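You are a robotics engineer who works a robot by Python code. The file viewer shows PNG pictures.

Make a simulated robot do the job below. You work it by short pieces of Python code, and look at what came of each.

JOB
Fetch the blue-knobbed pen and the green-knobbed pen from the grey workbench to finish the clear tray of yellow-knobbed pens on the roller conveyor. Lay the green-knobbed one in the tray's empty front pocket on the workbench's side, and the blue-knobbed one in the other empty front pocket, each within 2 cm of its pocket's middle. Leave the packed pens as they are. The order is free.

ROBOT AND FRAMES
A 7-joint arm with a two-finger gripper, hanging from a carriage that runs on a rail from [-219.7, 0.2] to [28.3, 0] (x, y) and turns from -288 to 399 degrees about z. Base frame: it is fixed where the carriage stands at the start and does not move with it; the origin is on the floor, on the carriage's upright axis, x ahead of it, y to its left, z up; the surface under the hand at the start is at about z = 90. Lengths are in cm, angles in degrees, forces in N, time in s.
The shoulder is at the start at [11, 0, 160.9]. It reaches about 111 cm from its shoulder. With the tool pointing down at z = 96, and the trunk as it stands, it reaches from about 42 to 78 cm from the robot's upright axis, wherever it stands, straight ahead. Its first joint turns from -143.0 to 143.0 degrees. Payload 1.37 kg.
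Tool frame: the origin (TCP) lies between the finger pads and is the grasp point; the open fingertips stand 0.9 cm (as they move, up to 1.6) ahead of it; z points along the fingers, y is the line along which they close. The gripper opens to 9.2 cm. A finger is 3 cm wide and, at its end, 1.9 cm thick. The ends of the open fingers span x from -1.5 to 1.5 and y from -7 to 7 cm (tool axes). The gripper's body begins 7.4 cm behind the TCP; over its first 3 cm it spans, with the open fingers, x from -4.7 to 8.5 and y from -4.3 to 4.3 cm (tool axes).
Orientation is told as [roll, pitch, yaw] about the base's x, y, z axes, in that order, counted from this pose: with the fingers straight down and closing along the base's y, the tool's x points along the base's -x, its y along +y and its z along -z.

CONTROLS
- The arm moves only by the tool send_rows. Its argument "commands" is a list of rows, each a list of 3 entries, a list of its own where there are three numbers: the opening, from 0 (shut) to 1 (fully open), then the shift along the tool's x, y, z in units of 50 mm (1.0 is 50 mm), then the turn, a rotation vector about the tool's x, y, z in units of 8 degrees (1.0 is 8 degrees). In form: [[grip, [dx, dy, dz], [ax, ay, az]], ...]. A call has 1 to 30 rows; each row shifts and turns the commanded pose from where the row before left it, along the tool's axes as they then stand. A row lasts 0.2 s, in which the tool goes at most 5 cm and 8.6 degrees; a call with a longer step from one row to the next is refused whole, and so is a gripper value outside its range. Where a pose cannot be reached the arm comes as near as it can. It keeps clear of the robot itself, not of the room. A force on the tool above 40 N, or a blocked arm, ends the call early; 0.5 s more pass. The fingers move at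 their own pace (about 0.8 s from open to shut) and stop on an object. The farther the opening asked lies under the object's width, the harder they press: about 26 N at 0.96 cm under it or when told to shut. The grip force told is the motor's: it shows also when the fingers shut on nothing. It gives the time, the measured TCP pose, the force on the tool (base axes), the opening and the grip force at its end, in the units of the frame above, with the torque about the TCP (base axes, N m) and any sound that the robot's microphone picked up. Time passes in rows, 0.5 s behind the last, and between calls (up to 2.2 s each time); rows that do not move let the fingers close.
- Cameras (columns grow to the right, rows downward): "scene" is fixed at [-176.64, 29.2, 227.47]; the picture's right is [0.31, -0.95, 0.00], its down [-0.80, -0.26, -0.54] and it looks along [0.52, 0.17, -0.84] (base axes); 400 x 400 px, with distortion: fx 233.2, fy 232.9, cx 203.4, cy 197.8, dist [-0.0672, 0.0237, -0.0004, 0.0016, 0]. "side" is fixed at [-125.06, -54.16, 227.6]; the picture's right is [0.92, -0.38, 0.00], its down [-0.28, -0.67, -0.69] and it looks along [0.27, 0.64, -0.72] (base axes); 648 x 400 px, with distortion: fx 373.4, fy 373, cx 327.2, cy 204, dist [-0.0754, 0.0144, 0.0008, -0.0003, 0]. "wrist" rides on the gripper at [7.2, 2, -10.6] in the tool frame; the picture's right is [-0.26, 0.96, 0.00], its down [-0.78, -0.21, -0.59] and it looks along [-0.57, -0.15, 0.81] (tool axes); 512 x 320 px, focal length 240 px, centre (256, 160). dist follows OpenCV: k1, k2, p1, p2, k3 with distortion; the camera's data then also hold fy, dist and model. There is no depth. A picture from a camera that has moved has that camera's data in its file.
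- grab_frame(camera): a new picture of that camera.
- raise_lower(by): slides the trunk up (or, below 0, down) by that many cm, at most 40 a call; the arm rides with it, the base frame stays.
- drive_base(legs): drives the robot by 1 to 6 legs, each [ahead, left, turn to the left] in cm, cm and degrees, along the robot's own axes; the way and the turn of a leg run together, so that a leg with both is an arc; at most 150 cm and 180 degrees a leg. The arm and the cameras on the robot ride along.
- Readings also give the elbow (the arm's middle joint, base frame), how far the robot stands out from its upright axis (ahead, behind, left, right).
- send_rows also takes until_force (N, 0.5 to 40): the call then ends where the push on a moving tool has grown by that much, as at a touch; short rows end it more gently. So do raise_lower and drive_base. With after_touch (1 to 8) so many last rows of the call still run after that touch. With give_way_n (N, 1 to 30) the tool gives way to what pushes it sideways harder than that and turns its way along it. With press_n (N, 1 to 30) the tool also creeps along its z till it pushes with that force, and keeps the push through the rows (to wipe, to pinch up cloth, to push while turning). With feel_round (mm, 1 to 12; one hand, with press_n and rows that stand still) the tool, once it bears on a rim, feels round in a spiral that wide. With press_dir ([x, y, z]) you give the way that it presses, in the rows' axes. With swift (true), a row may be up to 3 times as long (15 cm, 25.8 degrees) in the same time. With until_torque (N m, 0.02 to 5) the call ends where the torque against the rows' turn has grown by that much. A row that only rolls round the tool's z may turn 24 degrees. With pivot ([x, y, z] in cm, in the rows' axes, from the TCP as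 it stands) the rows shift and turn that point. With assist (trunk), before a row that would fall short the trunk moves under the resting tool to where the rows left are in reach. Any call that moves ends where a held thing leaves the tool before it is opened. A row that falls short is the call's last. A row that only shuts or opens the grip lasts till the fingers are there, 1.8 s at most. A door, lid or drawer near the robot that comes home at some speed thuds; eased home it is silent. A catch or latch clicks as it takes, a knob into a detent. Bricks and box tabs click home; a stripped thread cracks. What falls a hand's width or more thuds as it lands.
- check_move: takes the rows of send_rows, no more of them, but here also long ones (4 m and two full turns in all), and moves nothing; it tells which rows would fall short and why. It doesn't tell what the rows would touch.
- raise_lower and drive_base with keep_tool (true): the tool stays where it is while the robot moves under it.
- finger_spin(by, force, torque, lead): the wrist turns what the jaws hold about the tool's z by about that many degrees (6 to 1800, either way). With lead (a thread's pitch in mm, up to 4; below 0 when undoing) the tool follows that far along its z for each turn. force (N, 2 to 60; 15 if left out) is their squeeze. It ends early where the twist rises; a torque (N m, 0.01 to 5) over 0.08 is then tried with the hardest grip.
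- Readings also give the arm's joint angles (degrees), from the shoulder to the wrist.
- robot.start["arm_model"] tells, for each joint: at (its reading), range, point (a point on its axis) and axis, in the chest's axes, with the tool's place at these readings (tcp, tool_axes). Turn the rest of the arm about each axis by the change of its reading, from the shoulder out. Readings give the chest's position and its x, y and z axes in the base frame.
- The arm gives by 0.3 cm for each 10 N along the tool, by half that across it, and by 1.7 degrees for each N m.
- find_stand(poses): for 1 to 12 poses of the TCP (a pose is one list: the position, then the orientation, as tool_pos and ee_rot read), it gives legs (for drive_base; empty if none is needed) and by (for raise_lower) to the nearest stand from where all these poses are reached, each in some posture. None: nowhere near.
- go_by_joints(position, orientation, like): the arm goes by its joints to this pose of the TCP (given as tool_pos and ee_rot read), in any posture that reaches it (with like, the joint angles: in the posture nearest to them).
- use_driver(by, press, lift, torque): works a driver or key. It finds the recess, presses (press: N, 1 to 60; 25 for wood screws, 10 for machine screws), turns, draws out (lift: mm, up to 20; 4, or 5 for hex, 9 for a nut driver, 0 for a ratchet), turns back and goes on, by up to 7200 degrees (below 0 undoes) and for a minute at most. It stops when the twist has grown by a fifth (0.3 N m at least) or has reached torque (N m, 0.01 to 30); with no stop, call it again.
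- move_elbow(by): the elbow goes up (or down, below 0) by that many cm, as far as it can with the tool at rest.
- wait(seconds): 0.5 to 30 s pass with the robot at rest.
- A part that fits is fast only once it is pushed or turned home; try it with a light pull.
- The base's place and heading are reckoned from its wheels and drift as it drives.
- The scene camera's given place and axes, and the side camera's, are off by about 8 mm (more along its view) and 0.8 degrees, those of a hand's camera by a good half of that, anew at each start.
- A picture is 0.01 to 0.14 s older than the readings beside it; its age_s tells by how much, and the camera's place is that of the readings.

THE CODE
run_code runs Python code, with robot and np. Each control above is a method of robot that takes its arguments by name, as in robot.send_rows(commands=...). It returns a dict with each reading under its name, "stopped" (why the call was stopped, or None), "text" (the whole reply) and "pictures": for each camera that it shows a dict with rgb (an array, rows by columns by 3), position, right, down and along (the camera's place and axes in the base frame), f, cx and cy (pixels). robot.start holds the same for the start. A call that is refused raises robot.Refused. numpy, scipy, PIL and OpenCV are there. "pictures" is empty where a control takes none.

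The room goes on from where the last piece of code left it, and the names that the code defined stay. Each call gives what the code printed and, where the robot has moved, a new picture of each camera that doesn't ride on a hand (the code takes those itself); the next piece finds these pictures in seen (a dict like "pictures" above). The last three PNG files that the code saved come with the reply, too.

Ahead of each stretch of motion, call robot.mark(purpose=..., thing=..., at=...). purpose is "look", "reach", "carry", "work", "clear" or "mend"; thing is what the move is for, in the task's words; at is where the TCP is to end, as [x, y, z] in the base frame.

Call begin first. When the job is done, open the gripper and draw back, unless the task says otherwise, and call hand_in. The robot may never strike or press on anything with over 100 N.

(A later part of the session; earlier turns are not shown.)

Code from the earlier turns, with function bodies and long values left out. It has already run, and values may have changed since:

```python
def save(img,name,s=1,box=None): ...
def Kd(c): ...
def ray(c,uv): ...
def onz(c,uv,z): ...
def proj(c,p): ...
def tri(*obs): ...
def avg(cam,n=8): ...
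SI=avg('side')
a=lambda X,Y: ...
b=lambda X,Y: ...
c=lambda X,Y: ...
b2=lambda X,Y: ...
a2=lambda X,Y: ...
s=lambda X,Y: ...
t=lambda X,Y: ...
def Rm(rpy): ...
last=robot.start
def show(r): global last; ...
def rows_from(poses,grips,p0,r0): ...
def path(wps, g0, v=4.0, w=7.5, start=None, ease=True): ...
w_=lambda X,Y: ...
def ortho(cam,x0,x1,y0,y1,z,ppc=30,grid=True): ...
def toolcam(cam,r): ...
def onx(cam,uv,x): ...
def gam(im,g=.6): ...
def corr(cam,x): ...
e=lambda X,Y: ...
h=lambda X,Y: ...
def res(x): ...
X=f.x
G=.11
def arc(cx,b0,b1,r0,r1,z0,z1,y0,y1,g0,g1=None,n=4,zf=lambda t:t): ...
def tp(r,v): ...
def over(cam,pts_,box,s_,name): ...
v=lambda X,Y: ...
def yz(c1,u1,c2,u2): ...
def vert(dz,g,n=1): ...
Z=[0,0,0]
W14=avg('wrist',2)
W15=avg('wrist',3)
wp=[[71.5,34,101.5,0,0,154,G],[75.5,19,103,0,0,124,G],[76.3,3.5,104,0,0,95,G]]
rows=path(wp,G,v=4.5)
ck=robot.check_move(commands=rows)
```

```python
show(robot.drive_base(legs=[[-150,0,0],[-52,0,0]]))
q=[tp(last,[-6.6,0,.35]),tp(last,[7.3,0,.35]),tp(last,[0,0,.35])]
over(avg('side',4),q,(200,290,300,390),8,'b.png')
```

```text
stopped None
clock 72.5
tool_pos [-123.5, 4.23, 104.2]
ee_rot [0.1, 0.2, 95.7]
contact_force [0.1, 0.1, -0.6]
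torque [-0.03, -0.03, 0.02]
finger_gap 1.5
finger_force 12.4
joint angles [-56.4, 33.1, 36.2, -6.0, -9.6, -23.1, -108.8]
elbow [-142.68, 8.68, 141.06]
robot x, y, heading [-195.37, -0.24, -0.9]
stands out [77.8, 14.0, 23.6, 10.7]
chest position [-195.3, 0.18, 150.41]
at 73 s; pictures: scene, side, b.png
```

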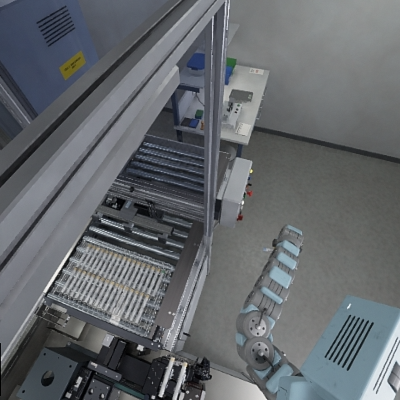

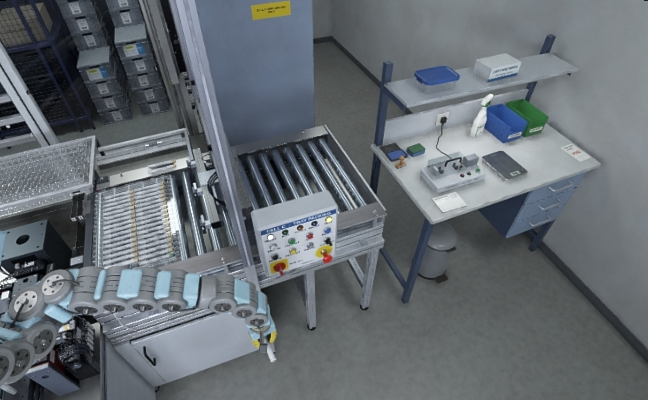

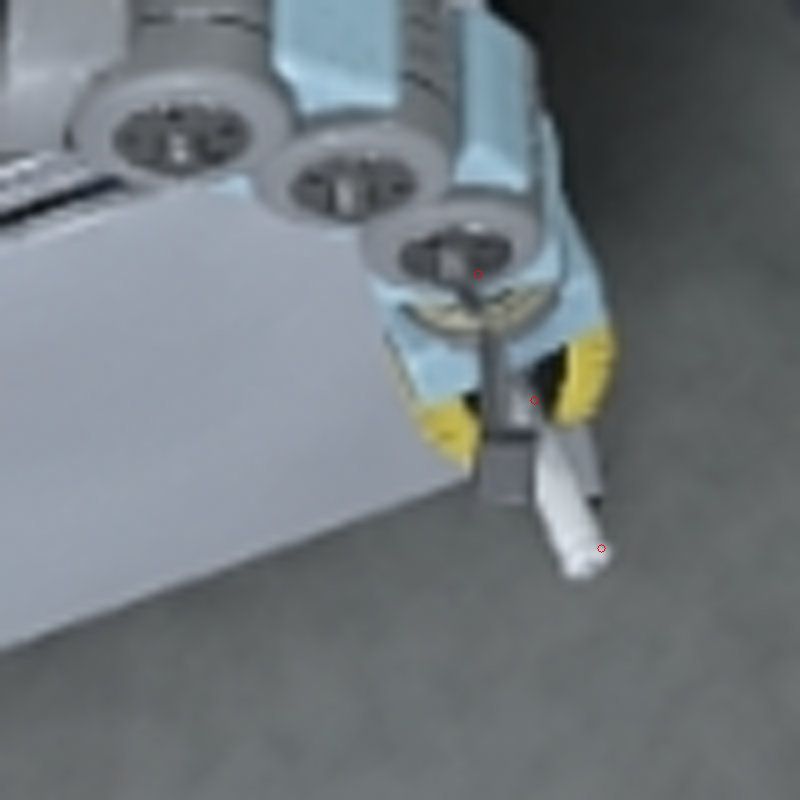

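```python
wp=arc(-184.4,4,79.8,61,62.6,104.2,104,95.7,0,G,n=5)
wp[-1]=[-173.2,62.0,102.5,3,0,0.2,G]
print(np.array(wp))
rows=path(wp,G,v=4.5)
ck=robot.check_move(commands=rows+[[G,[0,0,.36],[-.15,0,0]]]*4);print(len(rows),ck['text'])
if 'every row' in ck['text']:
    robot.mark(purpose='carry',thing='blue-knobbed pen',at=[-173.2,62.6,95.4])
    show(robot.send_rows(commands=rows))
    W16=avg('wrist',4);R_W16=last;save(W16['rgb'],'w.png',3)
    save(ortho(corr(W16,X),-183,-156,54,74,94.3,40),'o.png')
```

```text
[[-126.48   20.13  104.16    0.      0.     76.56    0.11]
 [-133.49   34.75  104.12    0.      0.     57.42    0.11]
 [-144.14   47.1   104.08    0.      0.     38.28    0.11]
 [-157.73   56.28  104.04    0.      0.     19.14    0.11]
 [-173.2    62.    102.5     3.      0.      0.2     0.11]]
20 every row is in reach
stopped None
clock 77.7
tool_pos [-173.39, 61.78, 102.8]
ee_rot [3.1, 0.2, 0.2]
contact_force [0.5, 0.1, -0.2]
torque [-0.01, -0.03, 0.0]
finger_gap 1.5
finger_force 12.8
joint angles [-125.3, 34.2, 33.0, -8.5, -11.4, -19.7, 64.3]
elbow [-181.12, 43.63, 141.67]
robot x, y, heading [-195.41, -0.24, -0.9]
stands out [34.2, 14.0, 67.5, 10.8]
chest position [-195.44, 0.11, 150.33]
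at 78 s; pictures: scene, side, w.png, o.png
```

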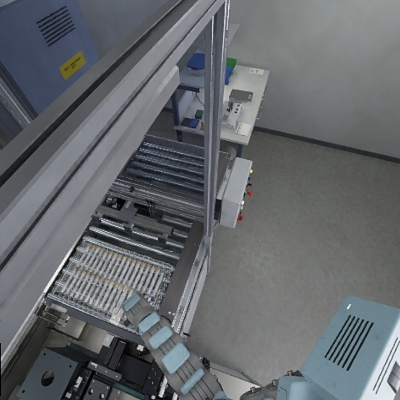

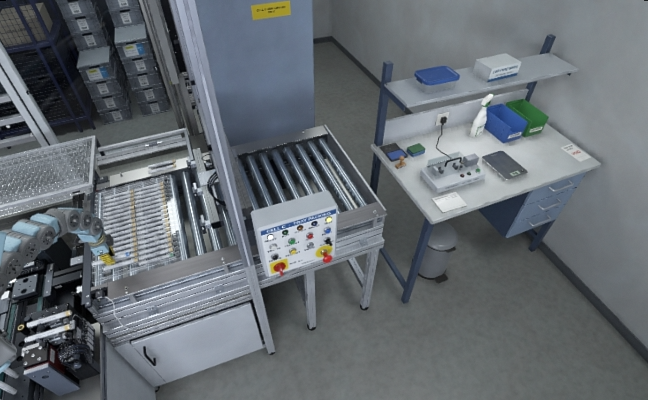

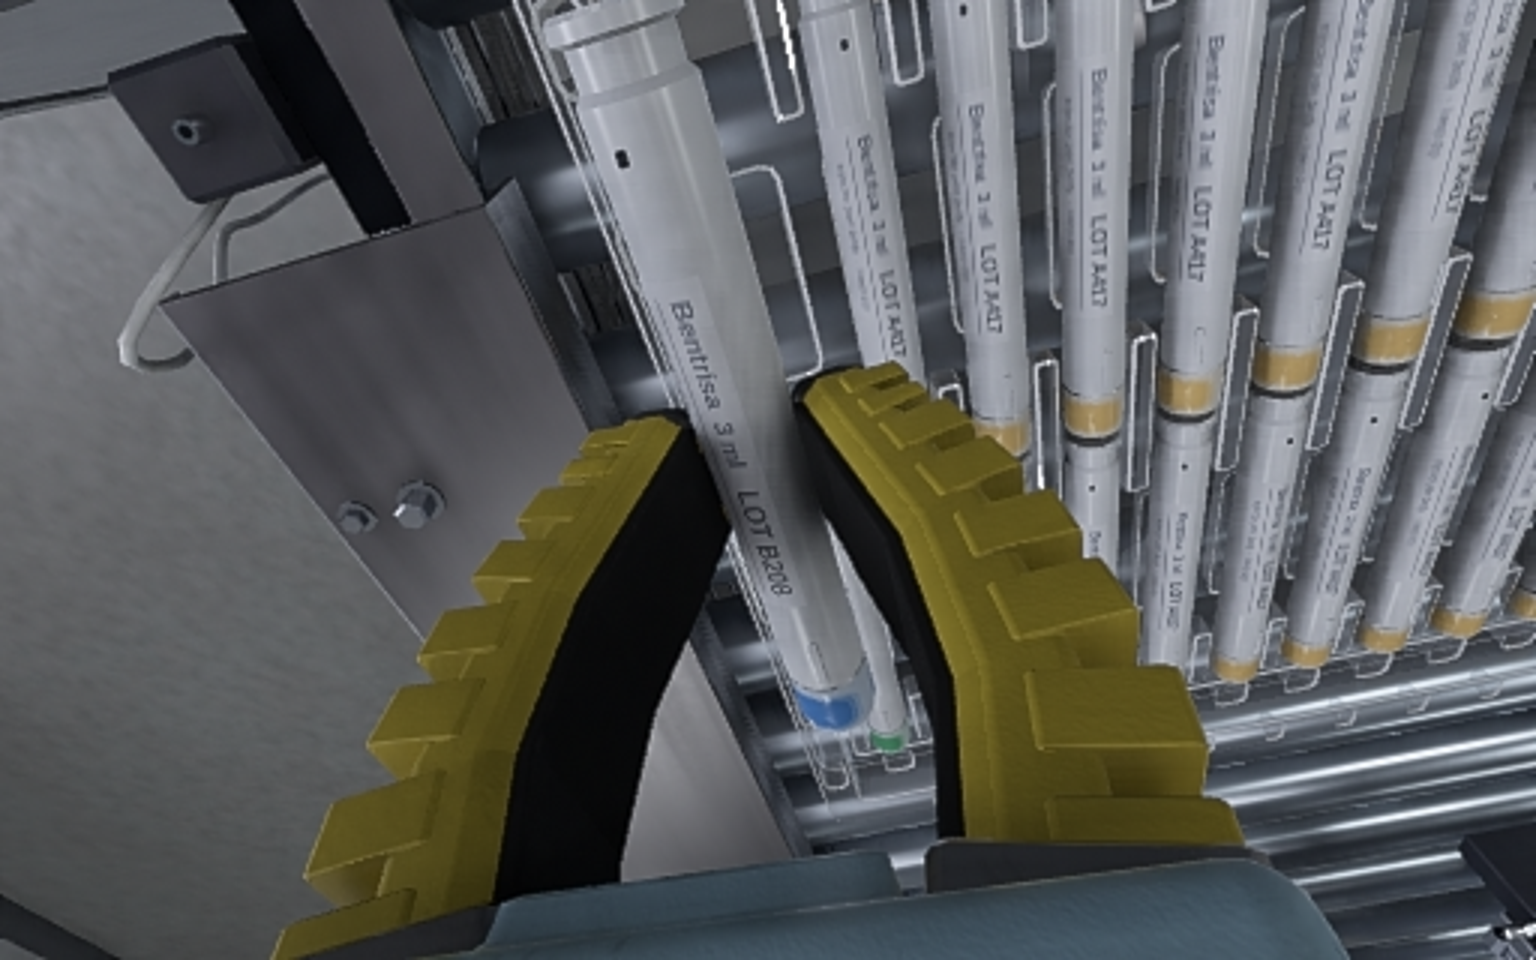

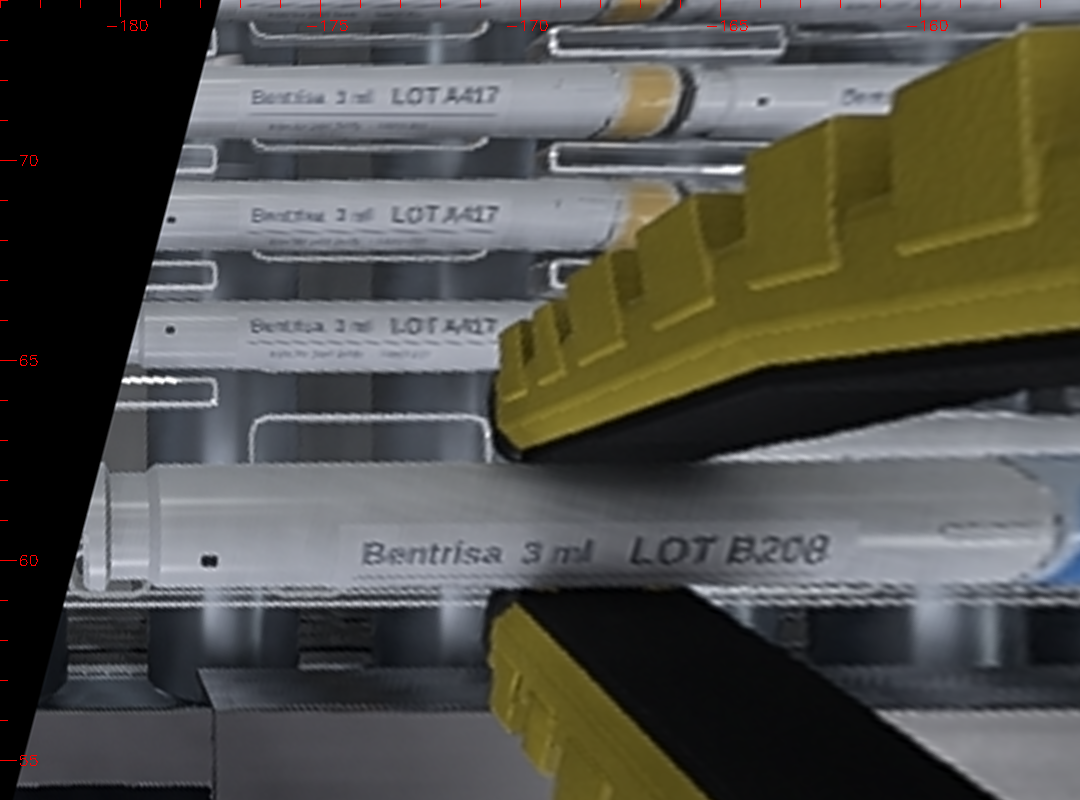

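```python
rows=path([[-173.1,62.5,99.5,6.5,0,.3,G],[-173.08,62.62,96.7,8,0,.3,G]],G,v=2.0)
show(robot.send_rows(commands=rows))
W17=avg('wrist',4);R_W17=last;save(W17['rgb'],'w.png',3)
save(ortho(corr(W17,X),-183,-160,54,74,94.3,40),'o.png')
```

```text
stopped None
clock 79.2
tool_pos [-173.02, 62.63, 96.46]
ee_rot [7.7, 0.0, 0.2]
contact_force [-0.2, 0.4, 0.0]
torque [-0.03, 0.03, 0.03]
finger_gap 1.5
finger_force 12.5
joint angles [-117.9, 32.3, 28.3, -10.8, -2.9, -14.7, 62.1]
elbow [-179.57, 44.5, 137.59]
robot x, y, heading [-195.41, -0.24, -0.9]
stands out [34.2, 14.0, 66.6, 10.5]
chest position [-195.44, 0.11, 150.34]
at 79 s; pictures: scene, side, w.png, o.png
```

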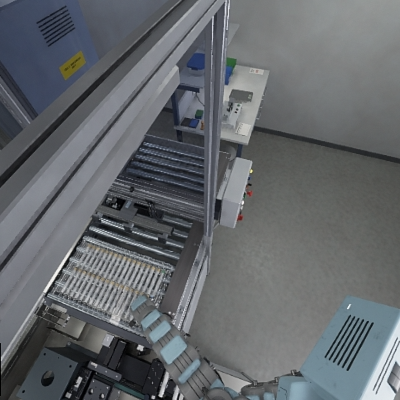

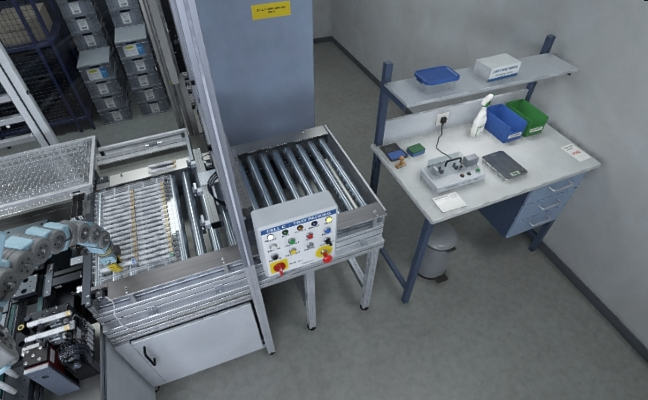

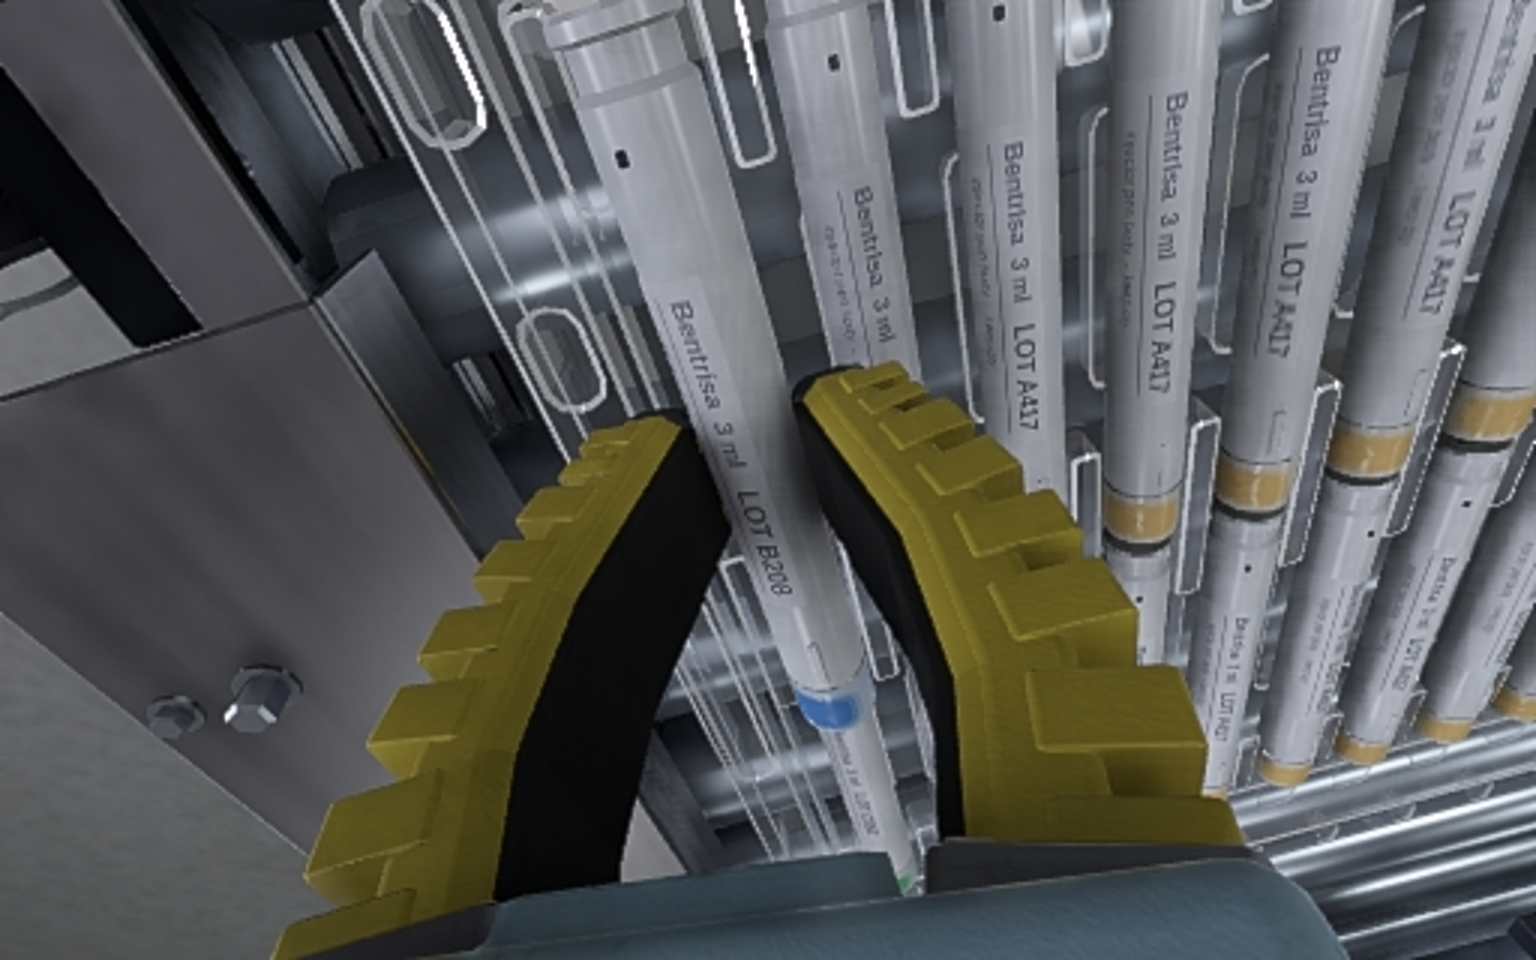

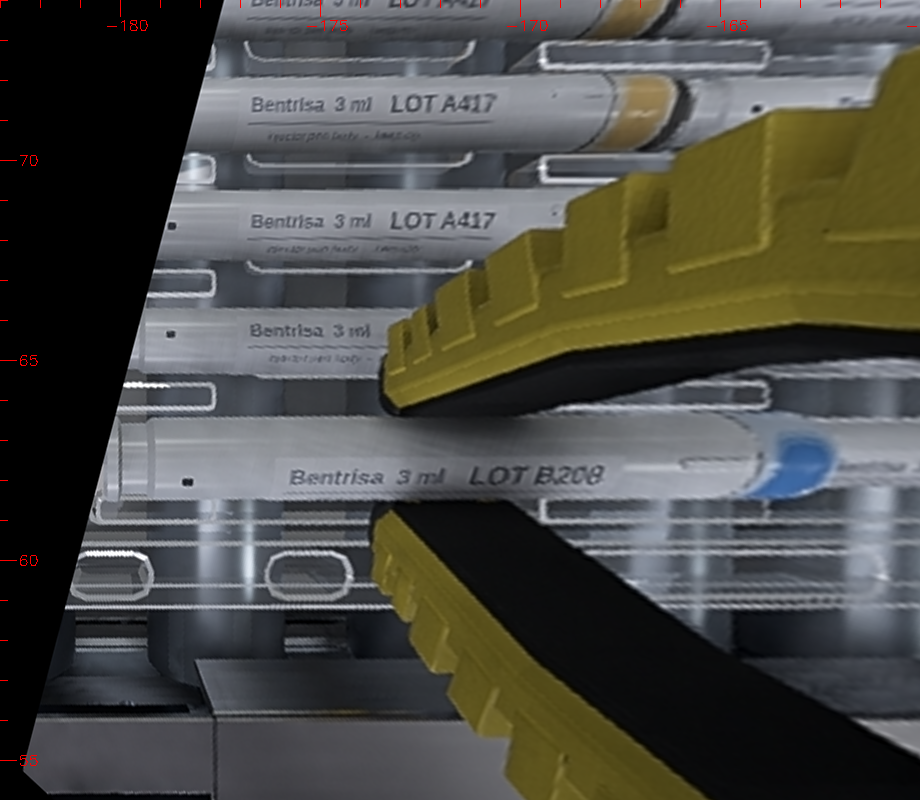

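```python
show(robot.send_rows(commands=vert(-.35,G,2)+vert(-.15,G,3),until_force=2.0))
p=last['tool_pos']
if p[2]<95.75 and abs(p[0]+173.04)<.25 and abs(p[1]-62.62)<.25:
    robot.mark(purpose='clear',thing='blue-knobbed pen',at=[-166,59,107])
    show(robot.send_rows(commands=[[.17,Z,Z],[.21,Z,Z],[.25,Z,Z]]))
W18=avg('wrist',4);R_W18=last;save(W18['rgb'],'w.png',3)
save(ortho(corr(W18,X),-183,-160,54,74,94.3,40),'o.png')
```

```text
stopped stopped in row 5: the force on the tool changed by as much as was asked; the commanded pose now lies on the row's line, as far along as the tool got
clock 81.0
tool_pos [-172.97, 62.75, 95.42]
ee_rot [7.6, -0.1, 0.2]
contact_force [0.2, 0.1, 0.7]
torque [-0.02, 0.0, -0.01]
finger_gap 1.5
finger_force 12.3
joint angles [-116.2, 31.6, 26.7, -10.7, -0.5, -14.5, 61.9]
elbow [-179.69, 44.93, 136.41]
robot x, y, heading [-195.41, -0.24, -0.9]
stands out [34.2, 14.0, 66.7, 10.4]
chest position [-195.44, 0.11, 150.33]
stopped None
clock 82.3
tool_pos [-173.05, 62.67, 95.23]
ee_rot [7.6, 0.0, 0.2]
contact_force [-1.2, 1.2, 1.1]
torque [0.02, 0.02, 0.03]
finger_gap 2.44
finger_force 2.6
joint angles [-116.2, 31.6, 26.7, -10.7, -0.6, -14.5, 61.9]
elbow [-179.69, 44.93, 136.41]
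robot x, y, heading [-195.41, -0.24, -0.9]
stands out [34.2, 14.0, 66.7, 10.3]
chest position [-195.45, 0.11, 150.33]
at 82 s; pictures: scene, side, w.png, o.png
```

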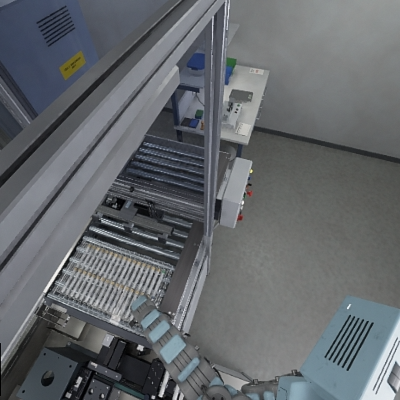

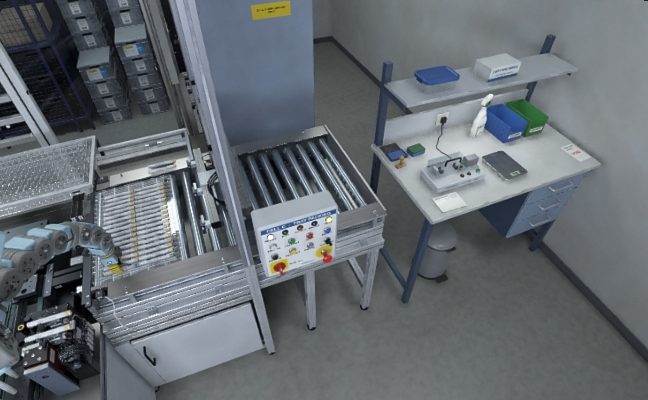

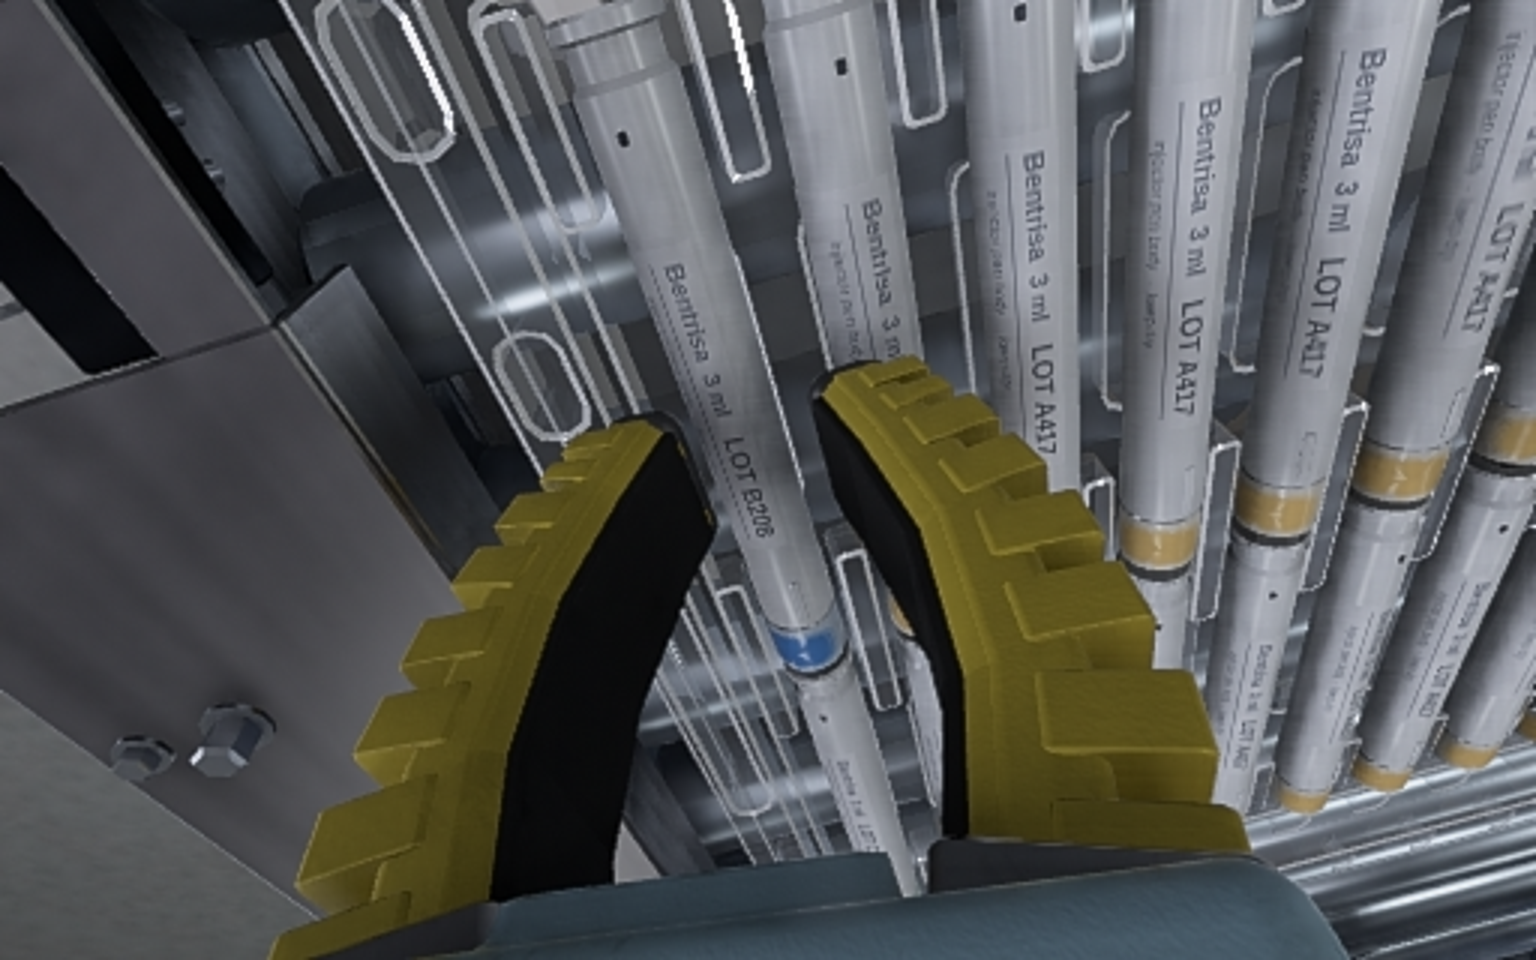

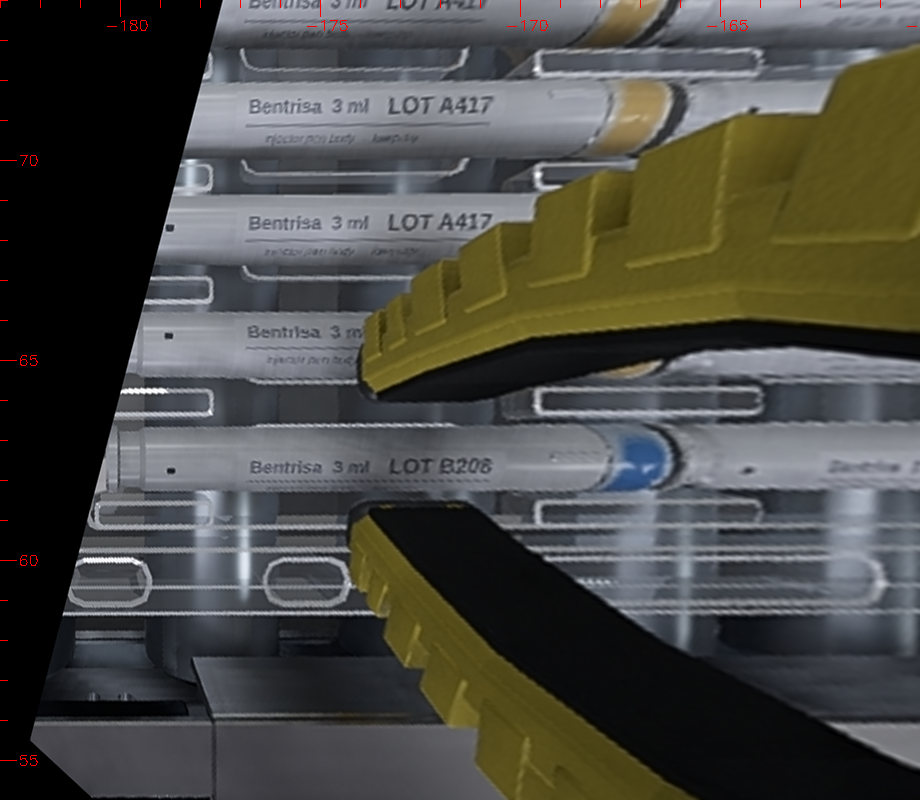

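```python
for end in ([-169,59,110,8,0,0,1],[-169,61,110,8,0,0,1],[-170,63,109,8,0,0,1]):
    rows=path([[-173,62.4,99.5,7.6,0,0,.25],end],.25,v=3)
    ck=robot.check_move(commands=rows);print(ck['text'])
    if 'every row' in ck['text']:
        robot.mark(purpose='clear',thing='blue-knobbed pen',at=end[:3])
        show(robot.send_rows(commands=rows));break
W19=avg('wrist',4);save(W19['rgb'],'w.png',3)
save(ortho(corr(W19,X),-183,-145,54,74,94.3,35),'o.png')
SI3=avg('side');save(np.vstack([SI['rgb'][40:330],SI3['rgb'][40:330]]),'b.png',2.3)
```

```text
would fall short: row 4, 5, 6, 7 (row 4: joint 2, 3 at its end (1 is at the shoulder); short by 1.0 cm and 0.0 degrees; another posture of the arm reaches the last pose; with assist the robot looks for a place from which the rows are in reach)
would fall short: row 5, 6, 7 (row 5: joint 2, 3 at its end (1 is at the shoulder); short by 2.7 cm and 0.0 degrees; another posture of the arm reaches the last pose; with assist the robot looks for a place from which the rows are in reach)
would fall short: row 5 (row 5: joint 2, 3 at its end (1 is at the shoulder); short by 2.0 cm and 0.0 degrees; another posture of the arm reaches the last pose; with assist the robot looks for a place from which the rows are in reach)
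at 82 s; pictures: scene, side, w.png, o.png, b.png
```

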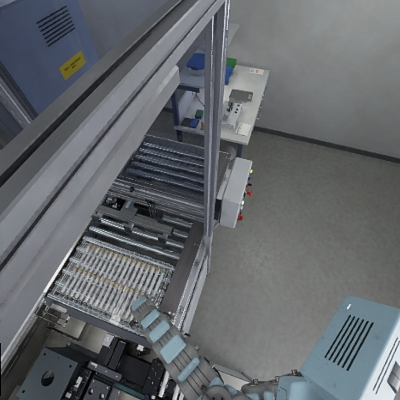

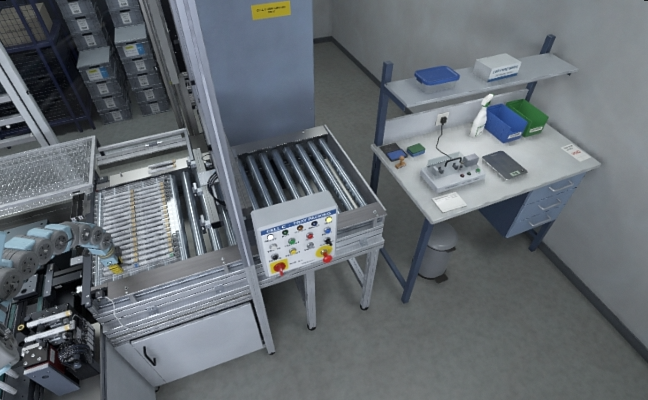

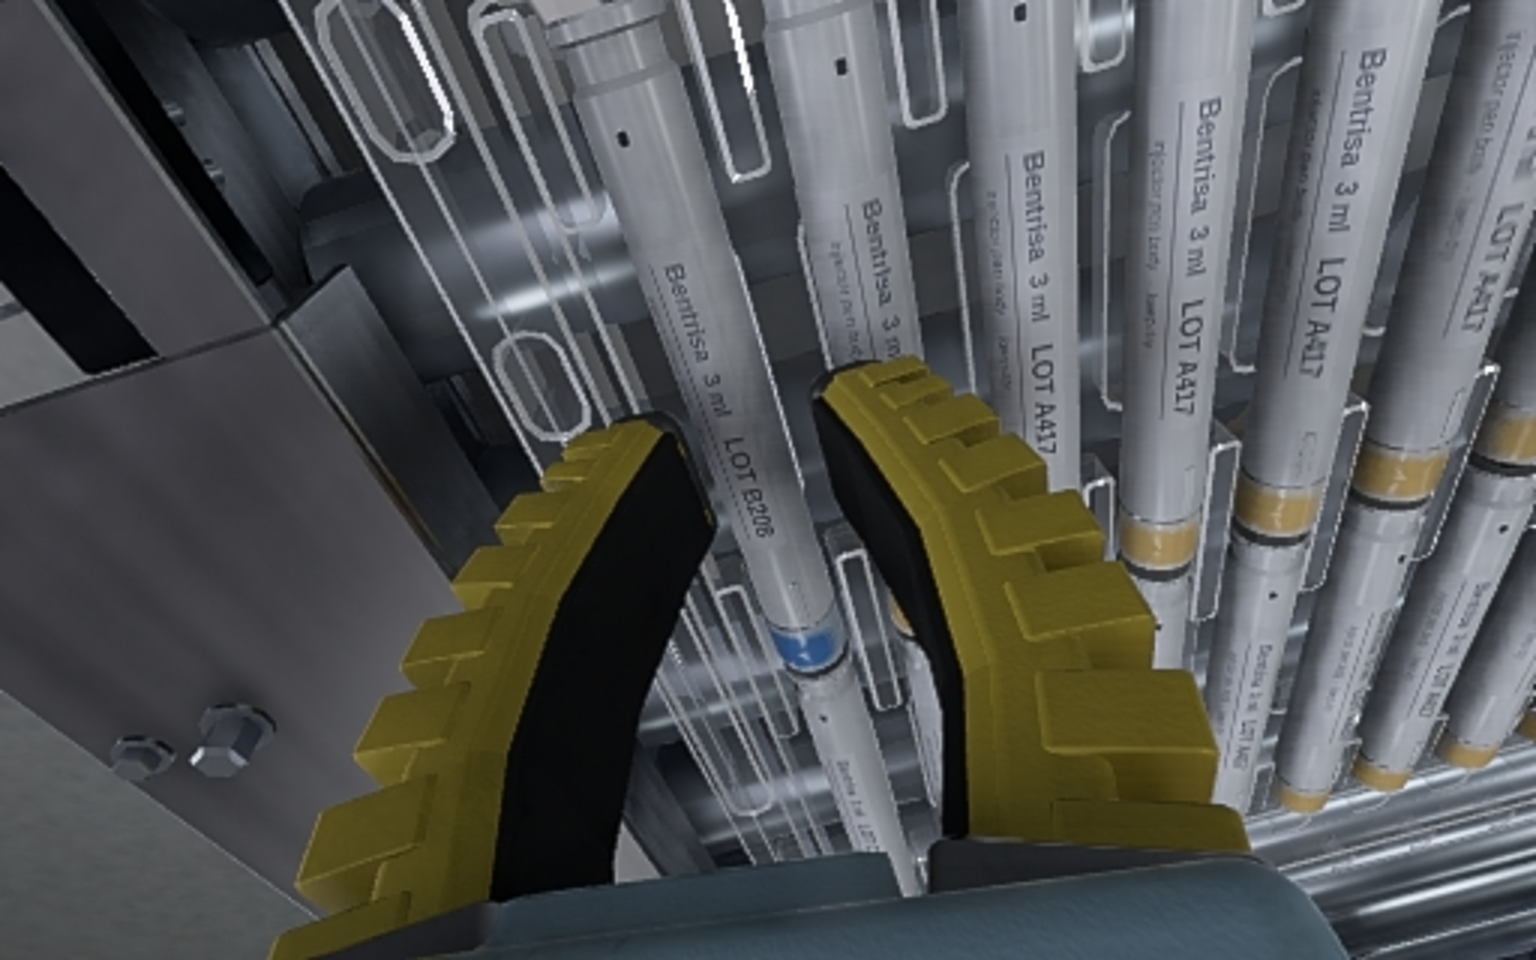

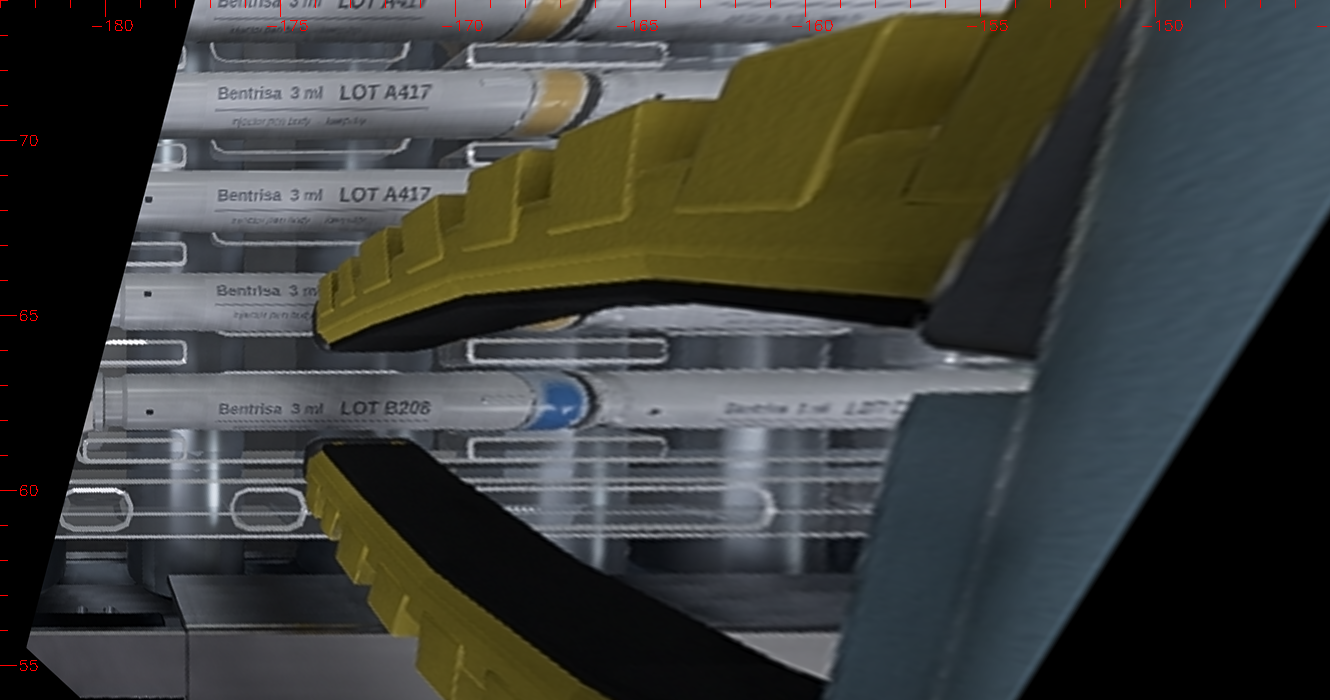

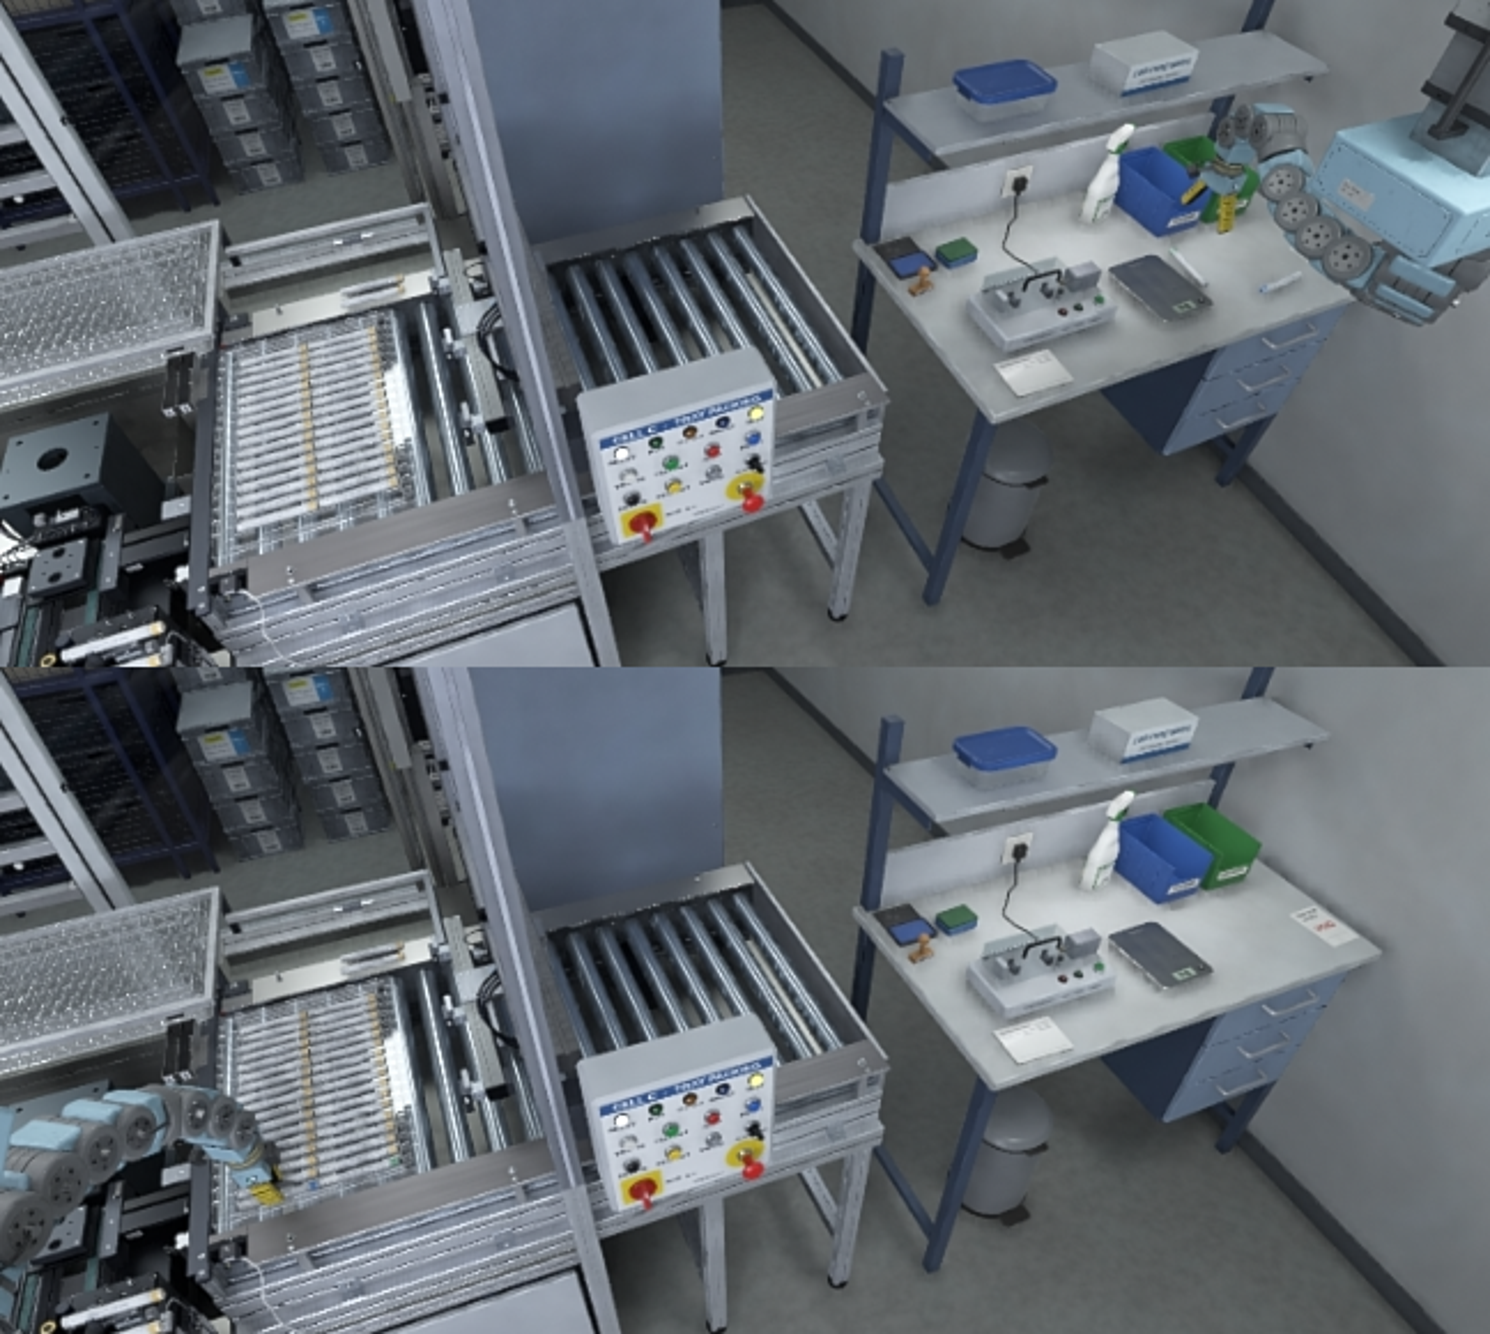

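```python
rows=vert(1.2,.25)+vert(2.4,.25)+vert(2.4,1)
ck=robot.check_move(commands=rows);print(ck['text'])
if 'every row' in ck['text']:
    robot.mark(purpose='clear',thing='blue-knobbed pen',at=[-173,62.6,111.3])
    show(robot.send_rows(commands=rows))
    if not last['stopped']: show(robot.raise_lower(by=10))
W19=avg('wrist',4);save(W19['rgb'],'w.png',3)
save(ortho(corr(W19,X),-183,-145,54,74,94.3,35),'o.png')
SI3=avg('side');save(np.hstack([SI['rgb'][160:320,75:215],SI3['rgb'][160:320,75:215]]),'b.png',5)
```

```text
every row is in reach
stopped None
clock 83.6
tool_pos [-173.0, 62.69, 101.32]
ee_rot [8.1, -0.2, 0.3]
contact_force [-0.3, -0.2, -0.3]
torque [-0.01, -0.01, 0.04]
finger_gap 9.2
finger_force 0.1
joint angles [-122.6, 35.3, 33.1, -10.9, -13.9, -15.5, 64.2]
elbow [-179.5, 43.61, 141.46]
robot x, y, heading [-195.41, -0.24, -0.9]
stands out [34.2, 14.0, 69.9, 10.7]
chest position [-195.45, 0.11, 150.35]
stopped None
clock 85.3
tool_pos [-172.92, 62.64, 111.24]
ee_rot [8.0, -0.2, 0.3]
contact_force [0.1, 0.2, -0.5]
torque [0.02, -0.02, 0.02]
finger_gap 9.2
finger_force 0.1
joint angles [-122.5, 35.4, 33.2, -11.0, -14.5, -15.6, 64.4]
elbow [-179.51, 43.5, 151.46]
robot x, y, heading [-195.41, -0.24, -0.9]
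stands out [34.2, 14.0, 69.9, 10.7]
chest position [-195.38, 0.11, 160.11]
at 85 s; pictures: scene, side, w.png, o.png, b.png
```

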